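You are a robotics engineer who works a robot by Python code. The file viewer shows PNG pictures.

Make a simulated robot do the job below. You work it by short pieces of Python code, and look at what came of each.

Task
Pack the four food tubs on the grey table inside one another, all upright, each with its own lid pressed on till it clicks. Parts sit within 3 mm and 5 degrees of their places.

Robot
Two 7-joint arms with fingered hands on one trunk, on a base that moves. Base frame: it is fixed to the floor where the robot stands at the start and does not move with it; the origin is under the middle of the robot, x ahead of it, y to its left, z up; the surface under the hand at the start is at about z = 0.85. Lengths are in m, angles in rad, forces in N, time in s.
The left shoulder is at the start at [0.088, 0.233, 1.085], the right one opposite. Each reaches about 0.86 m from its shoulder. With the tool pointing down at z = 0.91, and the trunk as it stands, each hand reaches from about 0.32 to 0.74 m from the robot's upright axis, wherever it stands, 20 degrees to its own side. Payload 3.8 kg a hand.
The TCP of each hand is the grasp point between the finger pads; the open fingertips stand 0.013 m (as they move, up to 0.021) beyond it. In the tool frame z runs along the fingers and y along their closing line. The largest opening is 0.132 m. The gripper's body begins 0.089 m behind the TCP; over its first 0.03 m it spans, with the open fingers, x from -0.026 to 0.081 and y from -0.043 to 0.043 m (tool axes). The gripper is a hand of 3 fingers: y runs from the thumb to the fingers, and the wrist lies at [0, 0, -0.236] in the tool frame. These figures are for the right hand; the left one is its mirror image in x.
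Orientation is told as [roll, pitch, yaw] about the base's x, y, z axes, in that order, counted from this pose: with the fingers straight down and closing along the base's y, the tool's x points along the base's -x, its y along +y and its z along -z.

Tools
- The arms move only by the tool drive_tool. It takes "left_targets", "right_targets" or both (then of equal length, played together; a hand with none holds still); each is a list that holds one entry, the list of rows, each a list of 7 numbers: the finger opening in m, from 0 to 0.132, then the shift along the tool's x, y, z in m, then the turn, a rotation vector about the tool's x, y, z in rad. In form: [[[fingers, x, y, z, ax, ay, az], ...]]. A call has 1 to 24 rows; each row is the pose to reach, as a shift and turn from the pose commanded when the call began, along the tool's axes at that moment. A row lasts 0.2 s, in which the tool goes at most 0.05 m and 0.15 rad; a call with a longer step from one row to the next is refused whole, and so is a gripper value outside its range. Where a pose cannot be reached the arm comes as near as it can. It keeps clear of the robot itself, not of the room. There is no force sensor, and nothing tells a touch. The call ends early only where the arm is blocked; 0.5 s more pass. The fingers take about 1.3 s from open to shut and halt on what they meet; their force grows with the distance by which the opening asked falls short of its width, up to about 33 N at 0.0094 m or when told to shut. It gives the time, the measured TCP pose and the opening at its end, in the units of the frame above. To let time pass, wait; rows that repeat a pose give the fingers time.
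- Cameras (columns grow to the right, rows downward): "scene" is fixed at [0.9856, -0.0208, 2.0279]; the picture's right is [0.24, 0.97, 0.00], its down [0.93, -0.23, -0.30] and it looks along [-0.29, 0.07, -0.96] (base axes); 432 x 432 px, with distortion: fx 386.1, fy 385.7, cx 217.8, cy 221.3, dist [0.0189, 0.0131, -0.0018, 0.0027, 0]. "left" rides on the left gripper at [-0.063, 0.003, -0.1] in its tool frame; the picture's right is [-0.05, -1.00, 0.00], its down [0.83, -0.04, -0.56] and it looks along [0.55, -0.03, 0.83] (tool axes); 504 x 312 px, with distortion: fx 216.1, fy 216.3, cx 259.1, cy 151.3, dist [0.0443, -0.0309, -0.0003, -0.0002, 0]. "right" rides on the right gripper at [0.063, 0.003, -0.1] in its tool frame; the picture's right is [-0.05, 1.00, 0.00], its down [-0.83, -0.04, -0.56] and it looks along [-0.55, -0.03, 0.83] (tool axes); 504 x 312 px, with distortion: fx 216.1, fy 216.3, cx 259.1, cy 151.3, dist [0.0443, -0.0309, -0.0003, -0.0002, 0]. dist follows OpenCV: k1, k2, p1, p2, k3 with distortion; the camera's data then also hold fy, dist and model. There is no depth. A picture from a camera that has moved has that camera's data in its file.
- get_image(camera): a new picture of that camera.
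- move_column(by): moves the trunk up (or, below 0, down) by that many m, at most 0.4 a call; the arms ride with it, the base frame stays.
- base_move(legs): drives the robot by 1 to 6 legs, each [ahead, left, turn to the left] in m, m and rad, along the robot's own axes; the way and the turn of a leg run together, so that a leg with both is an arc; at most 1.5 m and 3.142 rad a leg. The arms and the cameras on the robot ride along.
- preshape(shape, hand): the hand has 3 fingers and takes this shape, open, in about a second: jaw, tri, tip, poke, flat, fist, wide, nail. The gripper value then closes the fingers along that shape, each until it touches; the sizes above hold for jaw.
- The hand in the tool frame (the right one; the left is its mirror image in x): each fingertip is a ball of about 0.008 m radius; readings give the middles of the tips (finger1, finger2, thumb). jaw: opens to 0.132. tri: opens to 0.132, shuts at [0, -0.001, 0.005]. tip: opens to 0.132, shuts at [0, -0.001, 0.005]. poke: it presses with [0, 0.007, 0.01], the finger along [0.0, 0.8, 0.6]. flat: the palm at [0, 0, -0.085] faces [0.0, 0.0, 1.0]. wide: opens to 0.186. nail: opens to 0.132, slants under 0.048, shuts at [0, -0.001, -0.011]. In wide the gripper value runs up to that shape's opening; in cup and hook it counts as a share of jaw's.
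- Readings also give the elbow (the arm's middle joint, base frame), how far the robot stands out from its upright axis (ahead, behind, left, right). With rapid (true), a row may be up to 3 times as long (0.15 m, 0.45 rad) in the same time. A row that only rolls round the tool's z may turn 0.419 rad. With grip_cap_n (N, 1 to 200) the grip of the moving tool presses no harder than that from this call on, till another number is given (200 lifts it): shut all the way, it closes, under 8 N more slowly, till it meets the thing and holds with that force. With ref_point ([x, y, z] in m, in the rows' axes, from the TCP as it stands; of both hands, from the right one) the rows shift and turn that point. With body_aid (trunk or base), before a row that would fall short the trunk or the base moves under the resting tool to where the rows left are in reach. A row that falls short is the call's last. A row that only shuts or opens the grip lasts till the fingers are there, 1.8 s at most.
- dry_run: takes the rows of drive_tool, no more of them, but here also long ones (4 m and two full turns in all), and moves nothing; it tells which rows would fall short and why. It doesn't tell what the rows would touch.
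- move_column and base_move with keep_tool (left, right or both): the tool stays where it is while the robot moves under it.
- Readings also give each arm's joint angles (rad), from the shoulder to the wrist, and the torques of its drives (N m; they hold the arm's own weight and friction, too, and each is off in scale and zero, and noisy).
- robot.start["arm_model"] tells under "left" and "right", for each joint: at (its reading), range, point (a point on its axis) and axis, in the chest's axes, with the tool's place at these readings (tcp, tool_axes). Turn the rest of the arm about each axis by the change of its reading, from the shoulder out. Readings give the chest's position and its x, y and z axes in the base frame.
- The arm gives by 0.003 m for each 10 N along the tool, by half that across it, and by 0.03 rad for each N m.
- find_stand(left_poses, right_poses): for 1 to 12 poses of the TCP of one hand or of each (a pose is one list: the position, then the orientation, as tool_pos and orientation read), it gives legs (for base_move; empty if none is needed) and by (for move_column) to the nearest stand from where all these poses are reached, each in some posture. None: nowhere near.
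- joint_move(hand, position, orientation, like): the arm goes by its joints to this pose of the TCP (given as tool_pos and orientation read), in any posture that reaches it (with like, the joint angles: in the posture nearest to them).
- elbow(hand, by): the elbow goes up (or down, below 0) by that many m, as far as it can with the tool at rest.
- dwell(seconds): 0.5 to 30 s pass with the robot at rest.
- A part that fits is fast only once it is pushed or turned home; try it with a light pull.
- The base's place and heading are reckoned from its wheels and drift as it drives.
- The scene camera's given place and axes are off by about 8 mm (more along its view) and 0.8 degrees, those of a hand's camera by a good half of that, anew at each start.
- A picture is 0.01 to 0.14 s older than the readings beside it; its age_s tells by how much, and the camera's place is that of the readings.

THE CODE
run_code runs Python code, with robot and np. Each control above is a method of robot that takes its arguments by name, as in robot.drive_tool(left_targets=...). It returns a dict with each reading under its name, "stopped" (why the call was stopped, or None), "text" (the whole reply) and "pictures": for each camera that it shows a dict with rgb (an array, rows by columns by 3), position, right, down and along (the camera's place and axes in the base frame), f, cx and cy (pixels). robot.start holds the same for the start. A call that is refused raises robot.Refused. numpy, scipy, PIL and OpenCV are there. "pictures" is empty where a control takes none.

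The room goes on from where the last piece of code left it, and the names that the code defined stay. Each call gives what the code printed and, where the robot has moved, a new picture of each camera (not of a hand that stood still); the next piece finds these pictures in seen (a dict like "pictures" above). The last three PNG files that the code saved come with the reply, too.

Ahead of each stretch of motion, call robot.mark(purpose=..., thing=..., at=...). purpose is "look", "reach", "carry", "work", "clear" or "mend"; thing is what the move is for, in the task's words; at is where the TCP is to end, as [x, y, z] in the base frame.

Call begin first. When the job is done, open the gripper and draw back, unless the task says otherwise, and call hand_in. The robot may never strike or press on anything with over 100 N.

Request:
begin()

```text
The code runs in /workdir/runs/start0.
t: 0.0
left_tool_pos: [0.4143, 0.1484, 1.0966]
left_orientation: [0.0, 0.001, 0.003]
left_finger_gap: 0.1316
left_shape: jaw
left_fingertips: [[-0.0112, 0.0741, 0.0048], [0.0124, 0.0737, 0.0052], [-0.0012, -0.0748, 0.0046]]
left_joint angles: [2.197, 1.14, -0.906, 1.862, -1.079, 2.011, -0.178]
left_joint torques: [12.62, 2.68, 5.37, 0.04, -0.2, 0.04, 0.1]
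left_elbow: [0.3436, 0.4024, 1.1926]
right_tool_pos: [0.416, -0.1421, 1.0975]
right_orientation: [0.001, 0.0, -0.001]
right_finger_gap: 0.1321
right_shape: jaw
right_fingertips: [[0.0119, 0.0744, 0.0051], [-0.0118, 0.0738, 0.0048], [0.0006, -0.0752, 0.0036]]
right_joint angles: [2.201, 1.119, -0.908, 1.85, 2.054, -2.011, -0.171]
right_joint torques: [12.92, 3.5, 4.38, -0.98, 0.21, -0.12, 0.0]
right_elbow: [0.3454, -0.3981, 1.1954]
trunk travel left (down, up): [-0.375, 0.107]
robot x, y, heading: [0.0027, 0.0043, -0.003]
stands out: [0.501, 0.28, 0.475, 0.469]
chest position: [0.0422, -0.0003, 1.0737]
chest axes: [[0.8929, 0.0, -0.4503], [0.0, 1.0, 0.0], [0.4503, 0.0, 0.8929]]
at 0 s; pictures: scene, right, left
```

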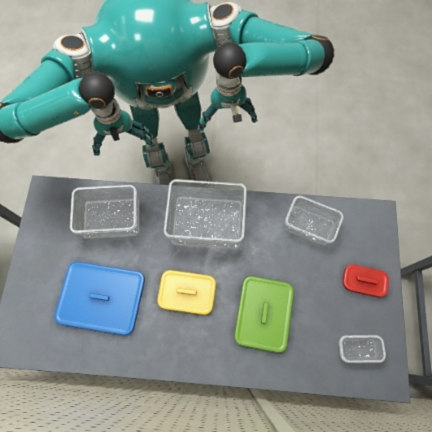

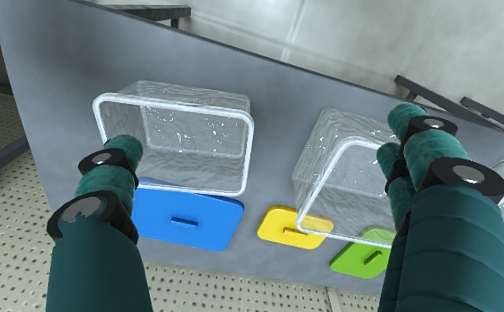

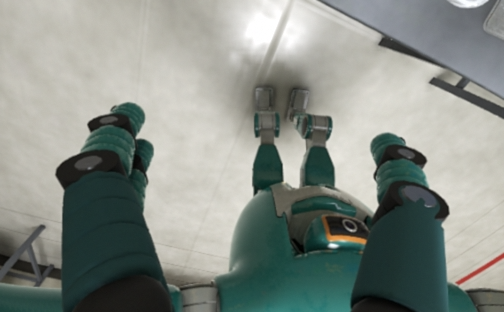

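```python
import numpy as np, cv2, json
from PIL import Image
S=robot.start
print(S.keys())
for k,v in S['pictures'].items():
    print(k,{a:(b if a!='rgb' else b.shape) for a,b in v.items()})
print(S['arm_model'])
def up(img,name,s=3,box=None):
    if box: img=img[box[1]:box[3],box[0]:box[2]]
    Image.fromarray(cv2.resize(img,None,fx=s,fy=s,interpolation=cv2.INTER_CUBIC)).save(name)
up(S['pictures']['scene']['rgb'],'a.png',4,(0,150,432,420))
up(S['pictures']['right']['rgb'],'b.png',3)
```

```text
dict_keys(['stopped', 'text', 't', 'left_tool_pos', 'left_orientation', 'left_finger_gap', 'left_shape', 'left_fingertips', 'left_joint angles', 'left_joint torques', 'left_elbow', 'right_tool_pos', 'right_orientation', 'right_finger_gap', 'right_shape', 'right_fingertips', 'right_joint angles', 'right_joint torques', 'right_elbow', 'trunk travel left (down, up)', 'robot x, y, heading', 'stands out', 'chest position', 'chest axes', 'pictures', 'arm_model'])
scene {'position': array([ 0.9856, -0.0208,  2.0279]), 'right': array([0.2443, 0.9697, 0.    ]), 'down': array([ 0.9263, -0.2334, -0.2958]), 'along': array([-0.2869,  0.0723, -0.9552]), 'f': 386.1, 'cx': 217.8, 'cy': 221.3, 'fy': 385.7, 'dist': array([ 0.0189,  0.0131, -0.0018,  0.0027,  0.    ]), 'model': 'radial', 'age_s': 0.043, 'rgb': (432, 432, 3)}
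right {'position': array([ 0.3533, -0.14  ,  1.198 ]), 'right': array([5.430e-02, 9.986e-01, 4.000e-04]), 'down': array([ 0.8307, -0.0454,  0.5549]), 'along': array([ 0.5541, -0.0297, -0.8319]), 'f': 216.1, 'cx': 259.1, 'cy': 151.3, 'fy': 216.3, 'dist': array([ 0.0443, -0.0309, -0.0003, -0.0002,  0.    ]), 'model': 'radial', 'age_s': 0.046, 'rgb': (312, 504, 3)}
left {'position': array([0.477 , 0.1516, 1.1977]), 'right': array([ 5.330e-02, -9.985e-01, -4.000e-04]), 'down': array([-0.8313, -0.0445,  0.554 ]), 'along': array([-0.5532, -0.0292, -0.8325]), 'f': 216.1, 'cx': 259.1, 'cy': 151.3, 'fy': 216.3, 'dist': array([ 0.0443, -0.0309, -0.0003, -0.0002,  0.    ]), 'model': 'radial', 'age_s': 0.047, 'rgb': (312, 504, 3)}
{'left': {'at': [2.19807, 1.13918, -0.90583, 1.86192, -1.07896, 2.00992, -0.1782], 'range': [[-1.15192, 2.96706], [-0.40143, 2.56563], [-2.56563, 2.56563], [0.03491, 2.51327], [-2.86234, 2.86234], [-2.00713, 2.00713], [-3.00197, 3.00197]], 'point': [[0.02, 0.1739, 0.0], [0.0365, 0.2333, 0.0309], [0.0888, 0.2909, 0.0884], [0.2142, 0.4029, 0.2418], [0.2259, 0.3286, 0.3073], [0.2162, 0.1484, 0.3988], [0.2409, 0.1483, 0.3497]], 'axis': [[0.0, -0.9553, -0.2955], [-0.587, -0.2393, 0.7735], [-0.5409, -0.595, -0.5945], [0.8336, -0.2852, -0.473], [0.0481, 0.8906, -0.4522], [0.8787, 0.1775, 0.4431], [-0.4503, 0.0003, 0.8929]], 'slides': [False, False, False, False, False, False, False], 'tcp': [0.3226, 0.1483, 0.1877], 'tool_axes': [[-0.8929, -0.0003, -0.4503], [-0.0002, 1.0, -0.0004], [0.4503, -0.0003, -0.8929]]}, 'right': {'at': [2.20086, 1.11945, -0.90809, 1.84918, 2.05478, -2.0101, -0.17122], 'range': [[-1.15192, 2.96706], [-0.40143, 2.56563], [-2.56563, 2.56563], [0.03491, 2.51327], [-2.86234, 2.86234], [-2.00713, 2.00713], [-3.00197, 3.00197]], 'point': [[0.02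, -0.1739, 0.0], [0.0365, -0.2333, 0.031], [0.0898, -0.2894, 0.089], [0.2174, -0.3976, 0.2434], [0.2289, -0.323, 0.3086], [0.2182, -0.1426, 0.3998], [0.243, -0.1426, 0.3507]], 'axis': [[0.0, -0.9553, 0.2955], [0.5892, -0.2388, -0.7719], [0.5516, -0.5792, 0.6002], [-0.8278, -0.2914, 0.4795], [-0.0527, 0.8912, 0.4506], [0.8796, -0.1722, 0.4435], [0.4503, 0.0009, -0.8929]], 'slides': [False, False, False, False, False, False, False], 'tcp': [0.3246, -0.1424, 0.1888], 'tool_axes': [[-0.8929, 0.0019, -0.4503], [0.0013, 1.0, 0.0016], [0.4503, 0.0009, -0.8929]]}}
at 0 s; pictures: a.png, b.png
```

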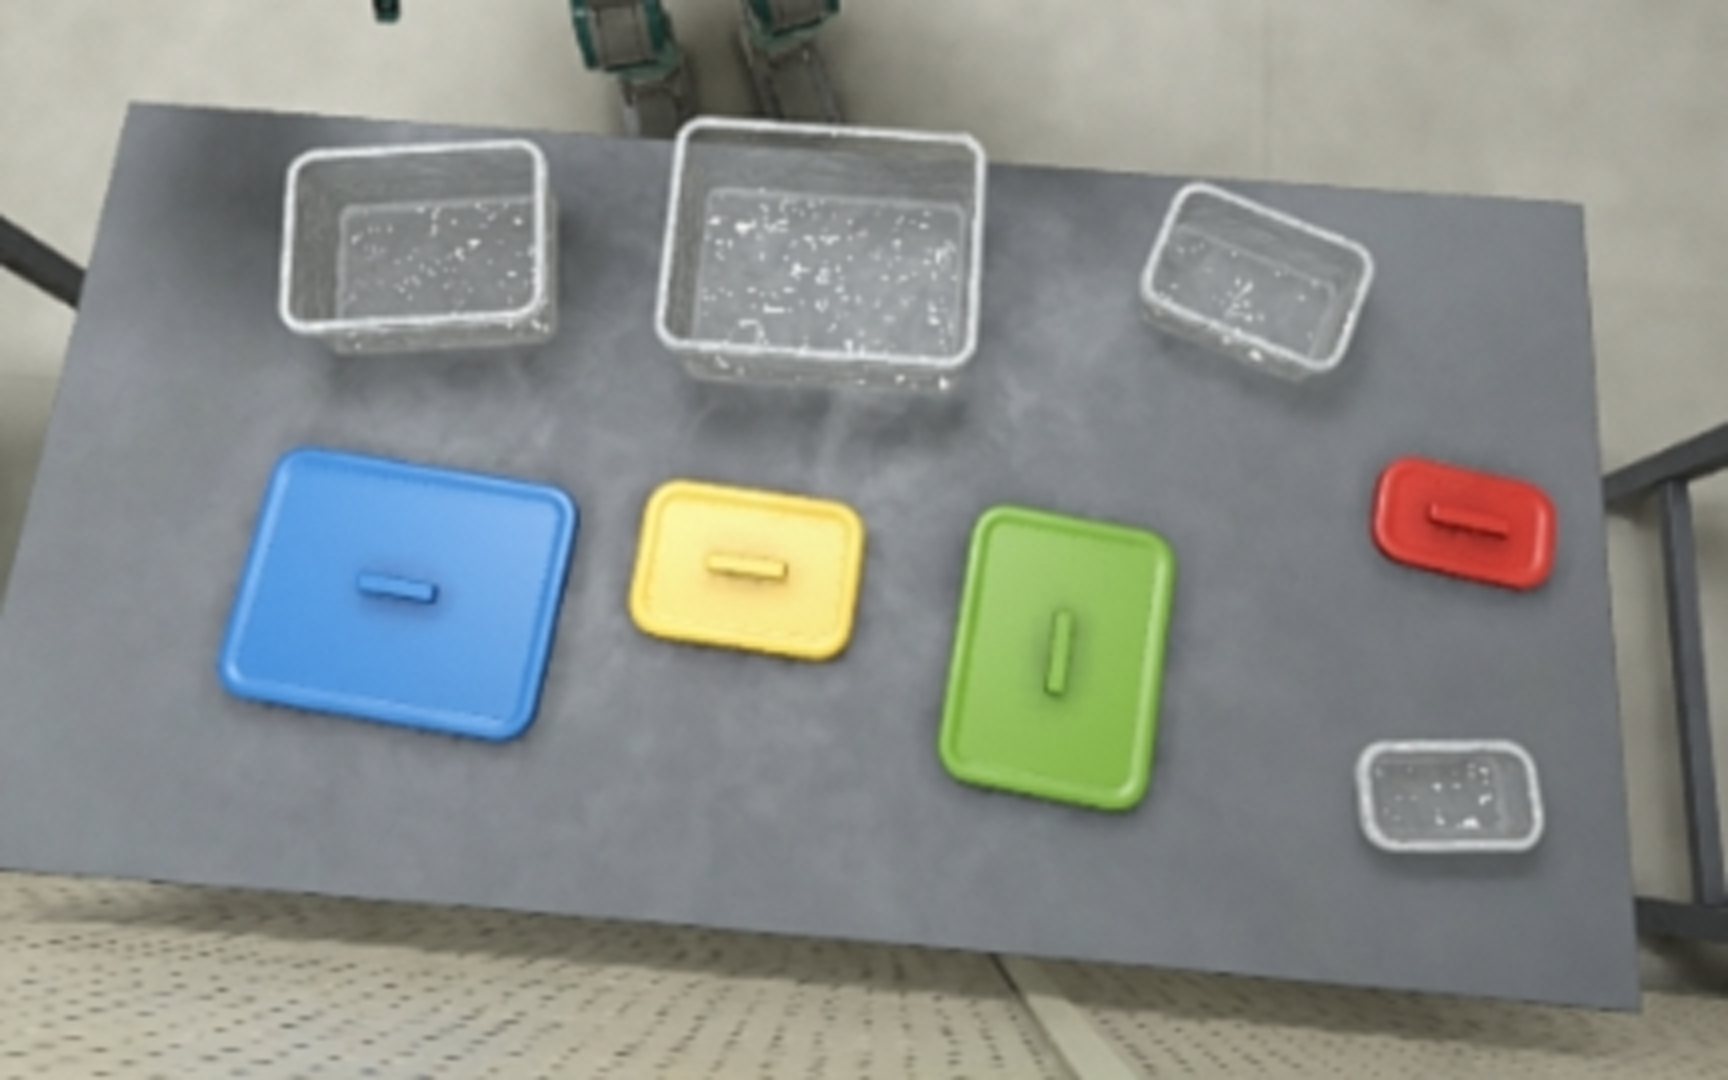

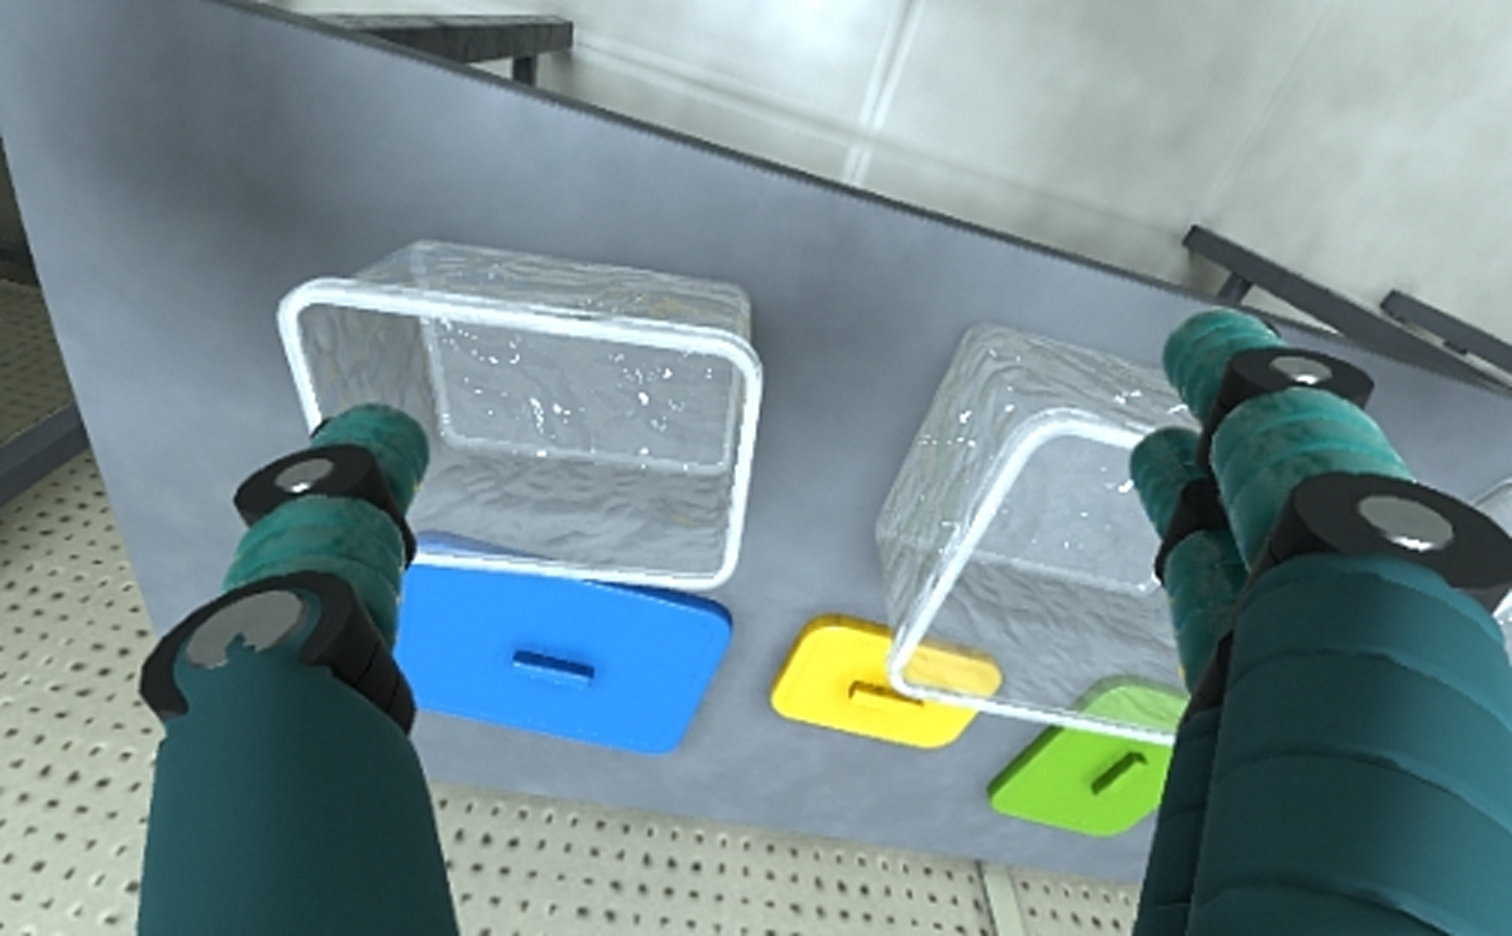

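```python
from scipy.spatial.transform import Rotation as Rot
from scipy.optimize import least_squares
def Kd(c): return np.array([[c['f'],0,c['cx']],[0,c['fy'],c['cy']],[0,0,1.]]),np.array(c['dist'],float)
def Rc(c):
    M=np.stack([c['right'],c['down'],c['along']],1); u,_,vt=np.linalg.svd(M); return u@vt
def ray(c,uv):
    K,d=Kd(c); p=cv2.undistortPoints(np.array(uv,float).reshape(-1,1,2),K,d).reshape(-1,2)
    v=np.c_[p,np.ones(len(p))]@Rc(c).T
    return v/np.linalg.norm(v,axis=1,keepdims=True)
def onz(c,uv,z):
    v=ray(c,uv); o=np.array(c['position']); return o+v*((z-o[2])/v[:,2])[:,None]
def proj(c,P):
    P=np.atleast_2d(P); q=(P-np.array(c['position']))@Rc(c)
    x=q[:,0]/q[:,2]; y=q[:,1]/q[:,2]; k1,k2,p1,p2,k3=c['dist']; r2=x*x+y*y
    f=1+k1*r2+k2*r2**2+k3*r2**3
    xd=x*f+2*p1*x*y+p2*(r2+2*x*x); yd=y*f+p1*(r2+2*y*y)+2*p2*x*y
    return np.c_[c['f']*xd+c['cx'],c['fy']*yd+c['cy']]
def tri(obs):
    A=np.zeros((3,3));b=np.zeros(3)
    for c,uv in obs:
        v=ray(c,uv)[0];M=np.eye(3)-np.outer(v,v);A+=M;b+=M@c['position']
    p=np.linalg.solve(A,b); return p,[np.round(proj(c,p)[0]-uv,1) for c,uv in obs]
np.set_printoptions(precision=4,suppress=True,linewidth=150)
sc=S['pictures']['scene'];rc=S['pictures']['right']
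s=lambda x,y:np.array([(x+.5)/4-.5,(y+.5)/4-.5+150]); r=lambda x,y:np.array([(x+.5)/3-.5,(y+.5)/3-.5])
for n,a,b in [('blue h',s(397,584),r(553,670)),('yel h',s(747,566),r(887,703)),('green h',s(1061,651),r(1120,778)),
  ('B rim nl',s(297,162),r(295,297)),('B rim nr',s(535,150),r(745,350)),('B rim fr',s(532,310),r(725,575)),('A rim nl',s(687,128),r(1040,425)),('A rim fl',s(667,340),r(900,685)),('B bot nl',s(343,208),r(420,243)),('A bot nl',s(710,190),r(975,325))]:
    print(n,tri([(sc,a),(rc,b)]))
print('table',onz(sc,[s(130,101),s(1583,205),s(1641,1008),s(0,868)],0.85))
for n,pts,z in [('blue',[(290,440),(585,487),(527,750),(212,693)],.86),('yellow',[(652,475),(870,497),(850,665),(622,637)],.86),('green',[(980,498),(1180,527),(1145,817),(932,785)],.86),('red',[(1382,452),(1562,485),(1552,597),(1365,560)],.86),
 ('A',[(680,116),(988,134),(973,368),(655,350)],.97),('B',[(287,152),(545,138),(543,320),(279,335)],.945),('C',[(1183,175),(1382,252),(1335,380),(1135,297)],.92),('D',[(1355,742),(1533,740),(1548,852),(1365,853)],.895)]:
    P=onz(sc,[s(*p) for p in pts],z); e=np.roll(P,-1,0)-P
    print(n,P.mean(0),np.linalg.norm(e,axis=1),np.degrees(np.arctan2(e[:,1],e[:,0])))
```

```text
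blue h (array([ 0.7729, -0.3379,  0.8604]), [array([-1.3, -0. ]), array([ 1.7, -0.2])])
yel h (array([ 0.8252, -0.0766,  0.8646]), [array([ 0.2, -0.1]), array([-0.3,  0. ])])
green h (array([0.941 , 0.1346, 0.8663]), [array([ 0.7, -0.5]), array([-1. ,  0.1])])
B rim nl (array([ 0.445 , -0.3468,  0.9235]), [array([-2. , -0.8]), array([5.9, 1.2])])
B rim nr (array([ 0.4806, -0.1629,  0.9169]), [array([ 0.1, -0. ]), array([-0.3,  0. ])])
B rim fr (array([ 0.6119, -0.1856,  0.93  ]), [array([ 0.5, -0.1]), array([-0.9,  0.1])])
A rim nl (array([ 0.5065, -0.0398,  0.9563]), [array([ 1.3, -1. ]), array([-4.1,  1.2])])
A rim fl (array([ 0.6686, -0.0904,  0.9642]), [array([ 0.7, -0.3]), array([-1.2,  0.2])])
B bot nl (array([ 0.4491, -0.3425,  0.8248]), [array([-1.2, -0.3]), array([2.6, 0.5])])
A bot nl (array([ 0.5112, -0.036 ,  0.8339]), [array([ 1.1, -0.8]), array([-2.6,  0.9])])
table [[ 0.3263 -0.4885  0.85  ]
 [ 0.7051  0.6394  0.85  ]
 [ 1.2676  0.4534  0.85  ]
 [ 0.9006 -0.6401  0.85  ]]
blue [ 0.7788 -0.3298  0.86  ] [0.2313 0.1944 0.2361 0.1912] [  66.8262  -23.4512 -113.9584  155.119 ]
yellow [ 0.8258 -0.0768  0.86  ] [0.1673 0.1252 0.17   0.1222] [  70.0999  -20.9202 -110.911   157.7997]
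green [0.9425 0.1316 0.86  ] [0.1517 0.2103 0.1531 0.2111] [  67.5816  -24.4428 -112.1367  155.1908]
red [0.9244 0.4533 0.86  ] [0.1348 0.0856 0.1372 0.0845] [  65.0906  -26.6109 -115.4202  151.6839]
A [0.6244 0.0337 0.97  ] [0.2287 0.1789 0.2254 0.1801] [  72.2208  -18.7667 -107.4663  162.3069]
B [ 0.5381 -0.2592  0.945 ] [0.194  0.1435 0.1914 0.1434] [  79.3313  -11.1765 -100.6889  169.867 ]
C [0.7147 0.3456 0.92  ] [0.1584 0.1084 0.1568 0.1062] [  52.6309  -37.9763 -128.1879  142.8646]
D [1.1019 0.3615 0.895 ] [0.1235 0.0734 0.1242 0.0729] [  76.7855  -13.8676 -103.4319  165.611 ]
at 0 s; pictures: none, as the robot has not moved
```

```python
lc=S['pictures']['left']
up(lc['rgb'],'a.png',3); up(sc['rgb'],'b.png',4,(0,0,360,220)); up(sc['rgb'],'c.png',3)
print(tri([(sc,(160,92)),(lc,(338,232))]))
print('feet r cam',onz(rc,[r(570,30),r(1192,235),r(1390,300),r(1500,400)],0.03))
print('feet scene',onz(sc,[(0,210),(20,222),(402,273),(431,260),(410,378),(431,385)],0.03))
print('feet left',onz(lc,[(380,42),(432,80),(503,112),(264,88),(300,90)],0.03))
d=np.radians
def pose(x,y,z,yaw): return [x,y,z,0,0,d(yaw)]
for ly in (1,-1):
  try:
    o=robot.find_stand(left_poses=[pose(.924,.453,.87,-25+90*ly),pose(1.10,.36,.91,-13+90*ly),pose(.715,.346,.92,-38+90*ly),pose(.715,.346,1.0,-38+90*ly)],right_poses=[pose(.826,-.077,.87,70),pose(.715,.346,.94,52)])
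    print(o['text'])
  except Exception as e: print(e)
```

```text
(array([ 0.1831, -0.0049,  0.9631]), [array([ 1.9, -4.7]), array([ 5.8, -7.6])])
feet r cam [[ 0.3545 -0.4506  0.03  ]
 [ 0.7104  0.5648  0.03  ]
 [ 0.8503  0.9648  0.03  ]
 [ 1.078   1.294   0.03  ]]
feet scene [[ 0.0343 -1.0052  0.03  ]
 [ 0.1293 -0.9074  0.03  ]
 [ 0.8898  0.9829  0.03  ]
 [ 0.8621  1.1528  0.03  ]
 [ 1.3688  0.8249  0.03  ]
 [ 1.4201  0.9076  0.03  ]]
feet left [[ 0.3609 -0.4357  0.03  ]
 [ 0.1983 -0.7727  0.03  ]
 [ 0.047  -1.2786  0.03  ]
 [ 0.1132  0.106   0.03  ]
 [ 0.1124 -0.0902  0.03  ]]
legs: [[0.45, 0.3, 0.0], [0.0, 0.0, -0.262]]
by: 0.1
legs: [[0.45, 0.3, 0.0], [0.0, 0.0, -0.262]]
by: 0.1
at 0 s; pictures: scene, a.png, b.png, c.png
```

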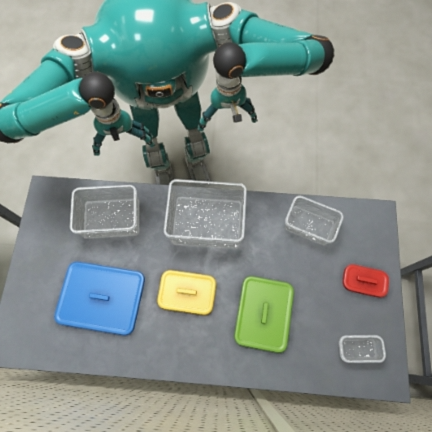

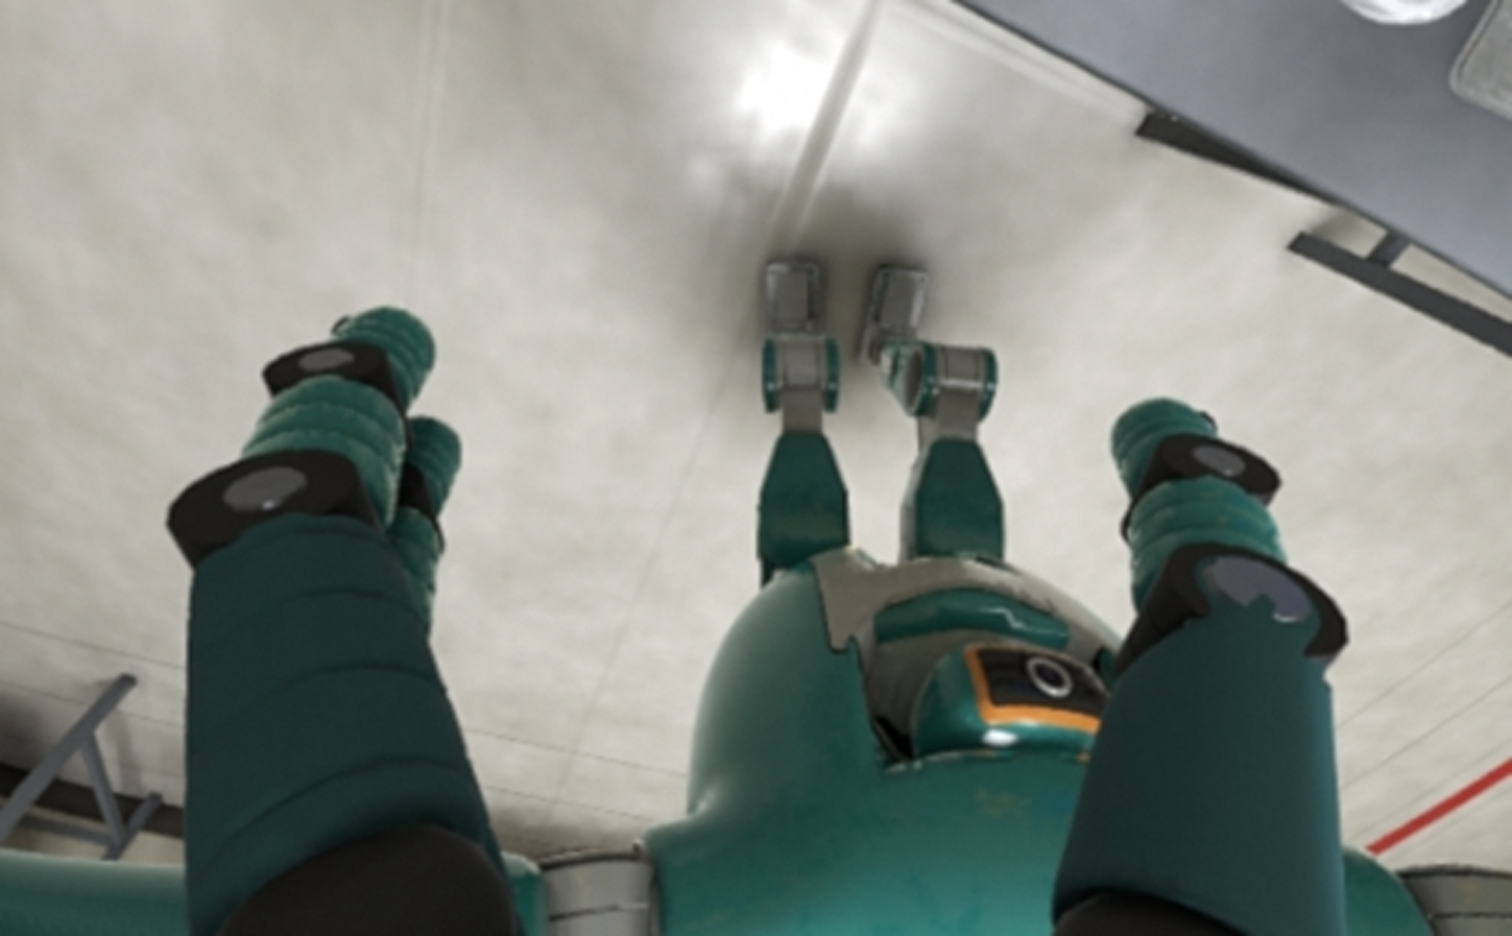

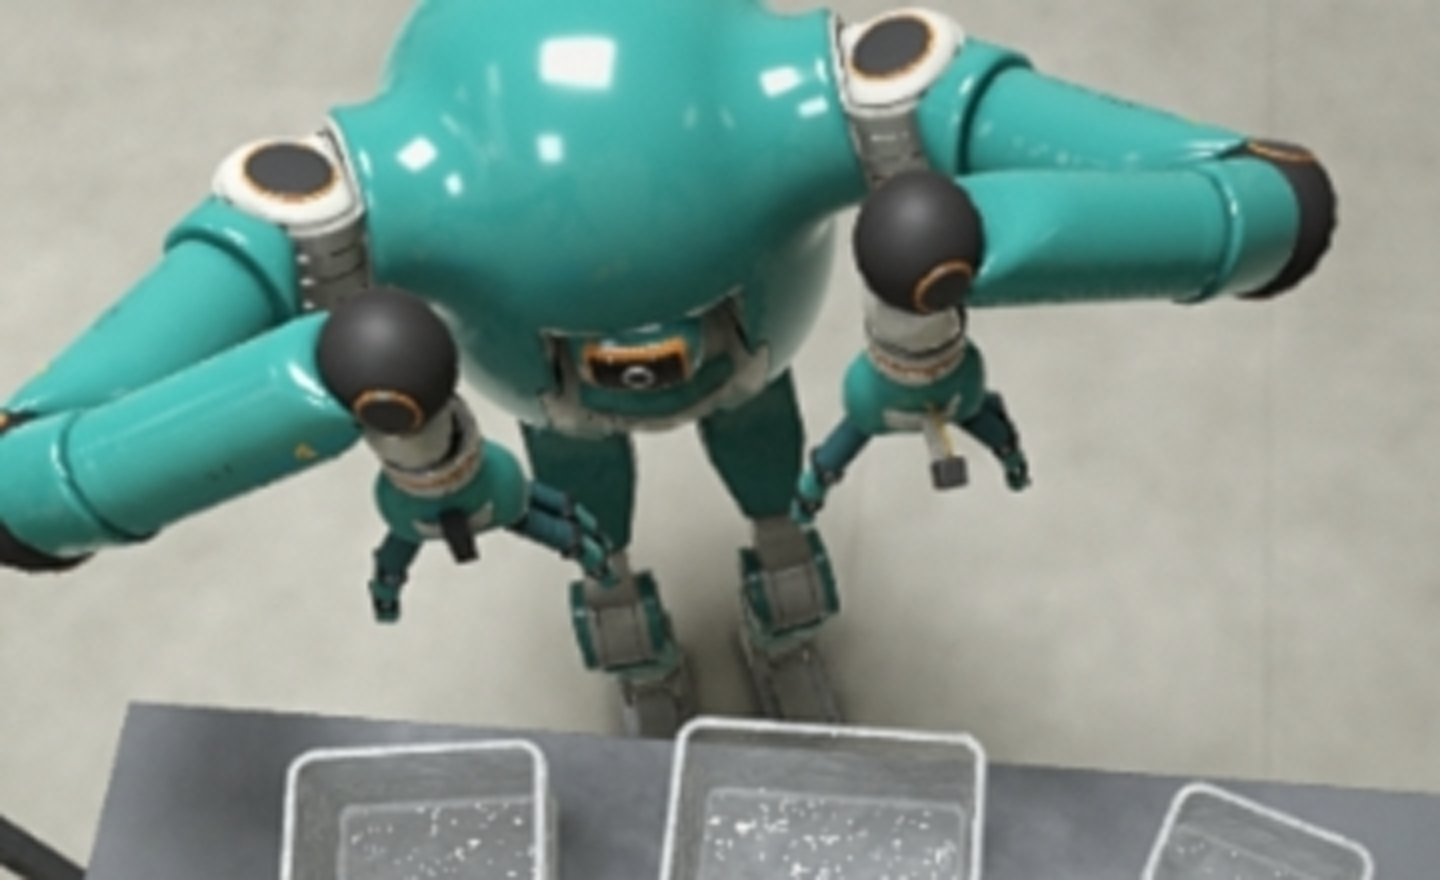

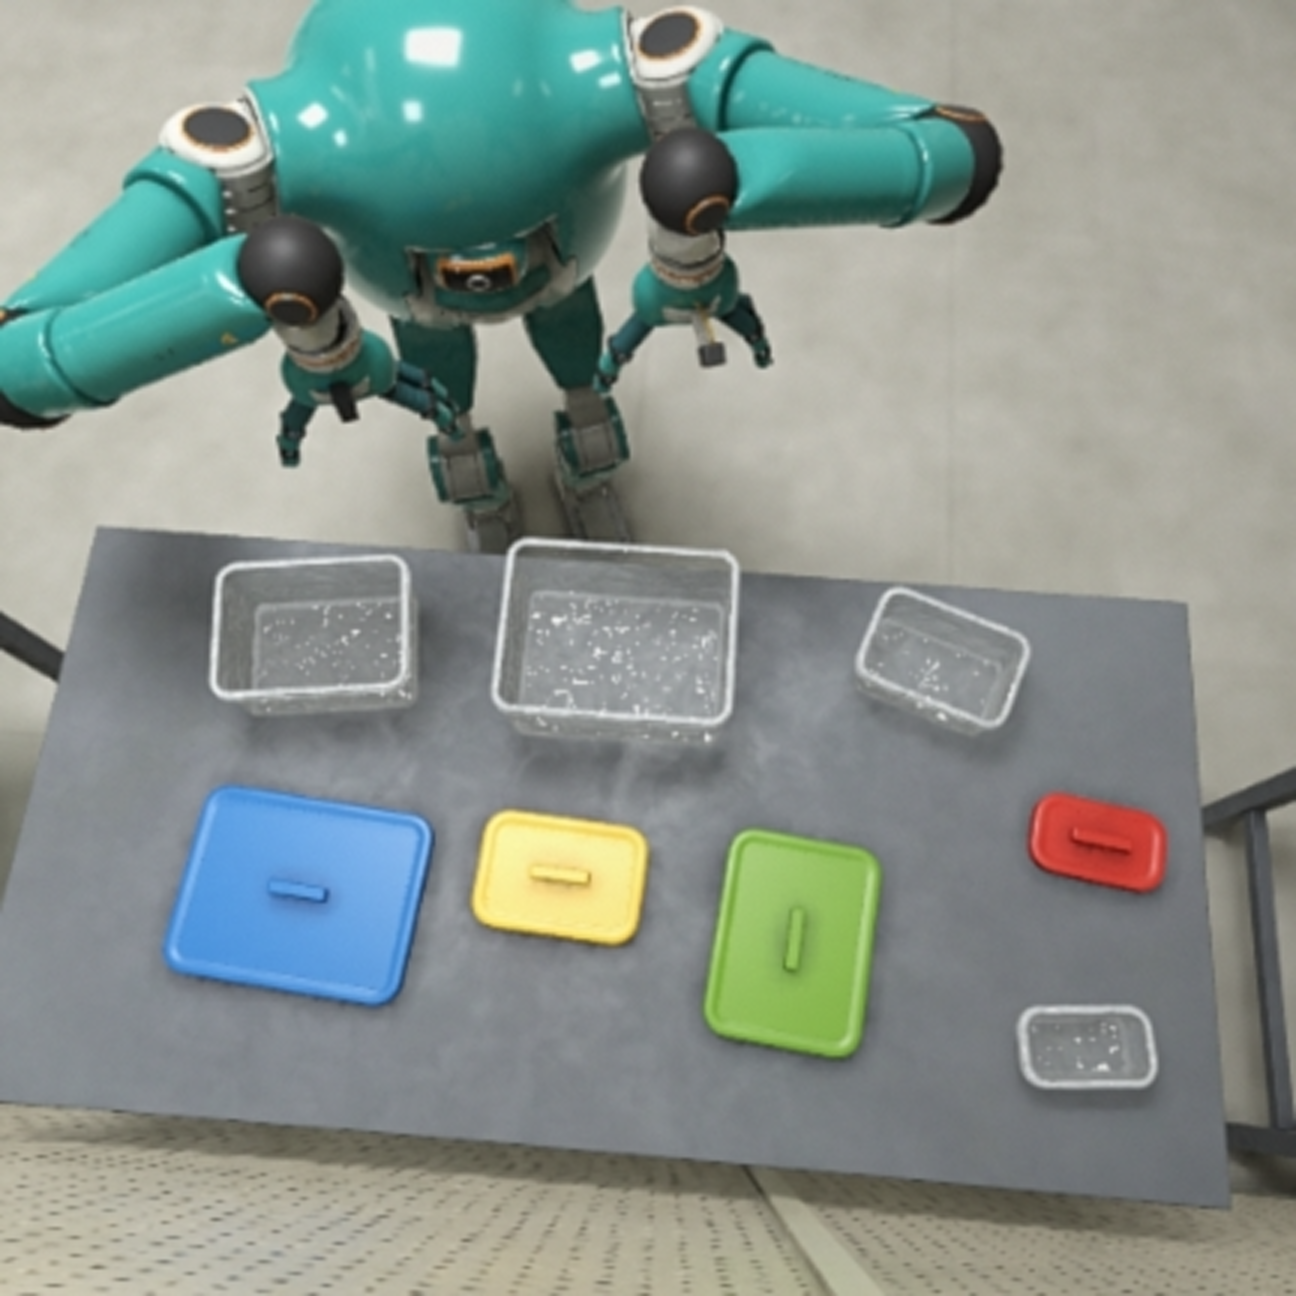

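```python
R0=np.diag([-1.,1,-1])
def Rrpy(o): return Rot.from_euler('xyz',o).as_matrix()@R0
def Ryaw(deg): return Rrpy([0,0,np.radians(deg)])
def rpy(R): return Rot.from_matrix(R@R0).as_euler('xyz')
cur=S
def meas(h,o=None):
    o=o or cur; return np.array(o[h+'_tool_pos']),Rrpy(o[h+'_orientation'])
def row(g,p0,Ra,p,Rb): return [float(g)]+[float(v) for v in Ra.T@(np.array(p)-p0)]+[float(v) for v in Rot.from_matrix(Ra.T@Rb).as_rotvec()]
def dry(h,poses,g=0.05):
    p0,Ra=meas(h); rows=[row(g,p0,Ra,p[:3],Ryaw(p[3])) for p in poses]
    return robot.dry_run(**{h+'_targets':[rows]})
for h,poses in [('left',[(.49,.235,1.0,-90),(.49,.235,.87,-90),(.49,.22,.95,-90),(.68,.20,.95,-90),(.68,.20,.91,-90),(.68,.20,.96,-90),(.32,.065,1.02,-110),(.32,.065,.92,-110)]),
  ('left',[(.49,.235,1.0,90),(.49,.235,.87,90),(.49,.22,.95,90),(.68,.20,.95,90),(.68,.20,.91,90),(.68,.20,.96,90),(.32,.065,1.02,70),(.32,.065,.92,70)]),
  ('right',[(.56,-.3,1.0,90),(.56,-.3,.87,90),(.56,-.3,1.0,90),(.32,.065,1.0,70),(.32,.065,.93,70),(.32,.065,1.06,70),(.34,-.27,1.08,90),(.34,-.565,1.06,100),(.34,-.565,.94,100),(.34,-.565,1.0,100),(.6,-.065,1.0,0),(.6,-.065,.87,0),(.6,-.065,1.0,0),(.34,-.565,1.0,100),(.34,-.565,1.11,100),(.33,-.26,1.11,90),(.33,-.26,.96,90),(.33,-.26,1.02,90),(.59,-.555,1.0,85),(.59,-.555,.87,85)]),
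  ('right',[(.56,-.3,1.0,-90),(.56,-.3,.87,-90),(.56,-.3,1.0,-90),(.32,.065,1.0,-110),(.32,.065,.93,-110),(.32,.065,1.06,-110),(.34,-.27,1.08,-90),(.34,-.565,1.06,-80),(.34,-.565,.94,-80),(.34,-.565,1.0,-80),(.6,-.065,1.0,0),(.6,-.065,.87,0),(.6,-.065,1.0,0),(.34,-.565,1.0,-80),(.34,-.565,1.11,-80),(.33,-.26,1.11,-90),(.33,-.26,.96,-90),(.33,-.26,1.02,-90),(.59,-.555,1.0,-95),(.59,-.555,.87,-95)])]:
    try: print(h,dry(h,poses)['text'])
    except Exception as e: print(h,'ERR',e)
```

```text
left every row is in reach
left fingertips at the last pose, as now bent (base frame): [[0.385, 0.028, 0.915], [0.393, 0.051, 0.915], [0.249, 0.091, 0.916]]
left every row is in reach
left fingertips at the last pose, as now bent (base frame): [[0.254, 0.102, 0.915], [0.246, 0.079, 0.915], [0.39, 0.039, 0.916]]
right ERR row 19 goes too far
right ERR row 19 goes too far
at 0 s; pictures: scene
```

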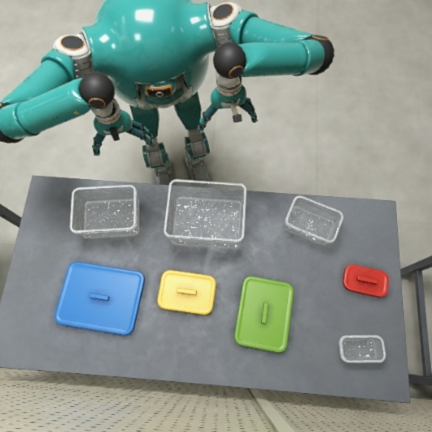

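```python
for k in (0,-180):
  for poses in [[(.56,-.3,1.0,90+k),(.56,-.3,.87,90+k),(.56,-.3,1.0,90+k),(.32,.065,1.0,70+k),(.32,.065,.93,70+k),(.32,.065,1.06,70+k),(.34,-.27,1.08,90+k),(.34,-.565,1.06,100+k),(.34,-.565,.94,100+k),(.34,-.565,1.0,100+k)],
   [(.6,-.065,1.0,0),(.6,-.065,.87,0),(.6,-.065,1.0,0),(.34,-.565,1.0,100+k),(.34,-.565,1.11,100+k),(.33,-.26,1.11,90+k),(.33,-.26,.96,90+k),(.33,-.26,1.02,90+k),(.59,-.555,1.0,85+k),(.59,-.555,.87,85+k)]]:
    try: print(k,dry('right',poses)['text'])
    except Exception as e: print('ERR',e)
print(dry('left',[(.5,.235,1.0,-90),(.70,.20,.98,-90),(.70,.20,.91,-90)])['text'])
print(dry('left',[(.5,.235,1.0,-90),(.69,.20,1.0,-90),(.69,.20,.91,-90)])['text'])
```

```text
0 right hand would fall short: row 8, 9, 10 (row 8: joint 6, 7 at its end (1 is at the shoulder); short by 0.061 m and 0.052 rad; another posture of the arm reaches the last pose; with body_aid the robot looks for a place from which the rows are in reach)
right fingertips at the last pose, as now bent (base frame): [[0.269, -0.59, 0.994], [0.265, -0.566, 0.994], [0.413, -0.552, 0.995]]
0 right hand would fall short: row 4, 5, 6, 9, 10 (row 4: joint 7 at its end (1 is at the shoulder); short by 0.045 m and 0.14 rad; another posture of the arm reaches the last pose; with body_aid the robot looks for a place from which the rows are in reach)
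right fingertips at the last pose, as now bent (base frame): [[0.515, -0.561, 0.864], [0.517, -0.537, 0.864], [0.664, -0.562, 0.865]]
-180 every row is in reach
right fingertips at the last pose, as now bent (base frame): [[0.41, -0.541, 0.994], [0.415, -0.564, 0.994], [0.266, -0.578, 0.995]]
-180 right hand would fall short: row 9, 10 (row 9: joint 2 at its end (1 is at the shoulder); short by 0.032 m and 0.0 rad; another posture of the arm reaches the last pose; with body_aid the robot looks for a place from which the rows are in reach)
right fingertips at the last pose, as now bent (base frame): [[0.664, -0.55, 0.864], [0.662, -0.574, 0.864], [0.515, -0.549, 0.865]]
left hand would fall short: row 2 (row 2: the arm is stretched; short by 0.004 m and 0.0 rad; another posture of the arm reaches the last pose; with body_aid the robot looks for a place from which the rows are in reach)
left fingertips at the last pose, as now bent (base frame): [[0.774, 0.187, 0.905], [0.774, 0.211, 0.905], [0.625, 0.199, 0.906]]
every row is in reach
left fingertips at the last pose, as now bent (base frame): [[0.764, 0.187, 0.905], [0.764, 0.211, 0.905], [0.615, 0.199, 0.906]]
at 0 s; pictures: scene
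```

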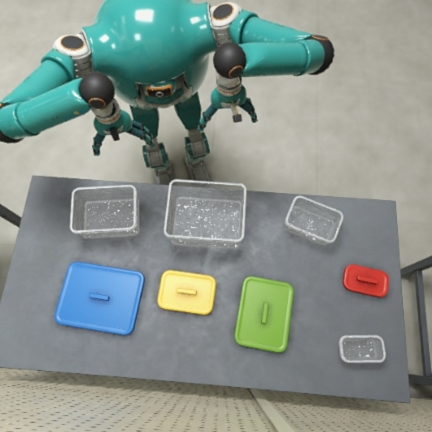

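```python
for z in (.85,.84):
    P=onz(rc,[r(480,82),r(850,193),r(1180,290)],z); Q=onz(lc,[r(1150,108),r(1500,322)],z)
    E=onz(sc,[s(130,101),s(1583,205)],z)
    n=np.array([.948,-.319]); print(z,P[:,:2]@n,Q[:,:2]@n,E[:,:2]@n)
for poses in [[(.555,-.24,1.0,-90),(.555,-.24,.87,-90),(.555,-.24,1.0,-90),(.312,.125,1.0,-110),(.312,.125,.93,-110),(.312,.125,1.06,-110),(.34,-.2,1.08,-90),(.34,-.505,1.06,-80),(.34,-.505,.94,-80),(.34,-.505,1.0,-80)],
   [(.6,-.005,1.0,0),(.6,-.005,.87,0),(.6,-.005,1.0,0),(.34,-.505,1.0,-80),(.34,-.505,1.11,-80),(.33,-.2,1.11,-90),(.33,-.2,.96,-90),(.33,-.2,1.02,-90),(.59,-.494,1.0,-95),(.59,-.494,.87,-95)]]:
    print(dry('right',poses)['text'])
print(dry('left',[(.48,.295,1.0,84),(.48,.295,.87,84),(.48,.295,.95,84),(.675,.264,.95,95),(.675,.264,.9,95),(.675,.264,.95,95),(.312,.125,1.02,70),(.312,.125,.9,70),(.312,.125,1.02,70),(.4,.4,1.05,70)])['text'])
```

```text
0.85 [0.4409 0.4403 0.4407] [0.4349 0.4224] [0.4652 0.4645]
0.84 [0.4427 0.4421 0.4424] [0.4358 0.4229] [0.4611 0.4604]
every row is in reach
right fingertips at the last pose, as now bent (base frame): [[0.41, -0.481, 0.994], [0.415, -0.504, 0.994], [0.266, -0.518, 0.995]]
right hand would fall short: row 9 (row 9: joint 2 at its end (1 is at the shoulder); short by 0.009 m and 0.0 rad; another posture of the arm reaches the last pose; with body_aid the robot looks for a place from which the rows are in reach)
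right fingertips at the last pose, as now bent (base frame): [[0.664, -0.489, 0.864], [0.662, -0.513, 0.864], [0.515, -0.488, 0.865]]
every row is in reach
left fingertips at the last pose, as now bent (base frame): [[0.335, 0.437, 1.045], [0.326, 0.414, 1.045], [0.47, 0.374, 1.046]]
at 0 s; pictures: scene
```

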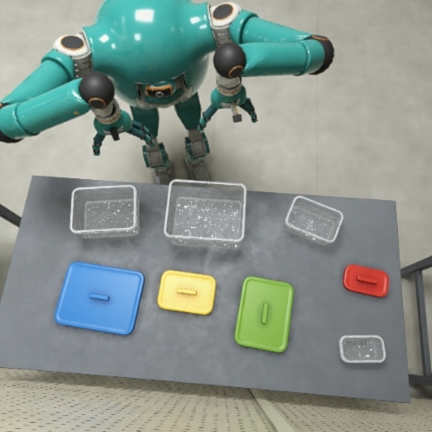

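```python
def tips(h,o):
    p,R=meas(h,o); return p+np.array(o[h+'_fingertips'])@R.T
def draw(c,curves,name,s=4,box=None,dots=None):
    img=c['rgb']; x0=y0=0
    if box: x0,y0=box[:2]; img=img[box[1]:box[3],box[0]:box[2]]
    im=cv2.resize(img,None,fx=s,fy=s,interpolation=cv2.INTER_CUBIC).copy()
    cols=[(255,0,255),(0,255,255),(255,128,0),(0,255,0)]
    for i,P in enumerate(curves):
        uv=(proj(c,P)-[x0,y0]+.5)*s-.5
        for q in uv:
            if np.all(np.abs(q)<1e4): cv2.circle(im,(int(round(q[0])),int(round(q[1]))),1 if len(P)>10 else 3,cols[i%4],-1)
    if dots is not None:
        for q in (np.array(dots)-[x0,y0]+.5)*s-.5: cv2.circle(im,(int(round(q[0])),int(round(q[1]))),1,(0,0,0),-1)
    if name: Image.fromarray(im).save(name)
    return im
draw(sc,[tips('left',S),tips('right',S)],'a.png',8,(80,90,280,170))
draw(rc,[tips('right',S)],'b.png',3)
up(rc['rgb'],'c.png',6,(130,170,400,290))
```

```text
at 0 s; pictures: a.png, b.png, c.png
```

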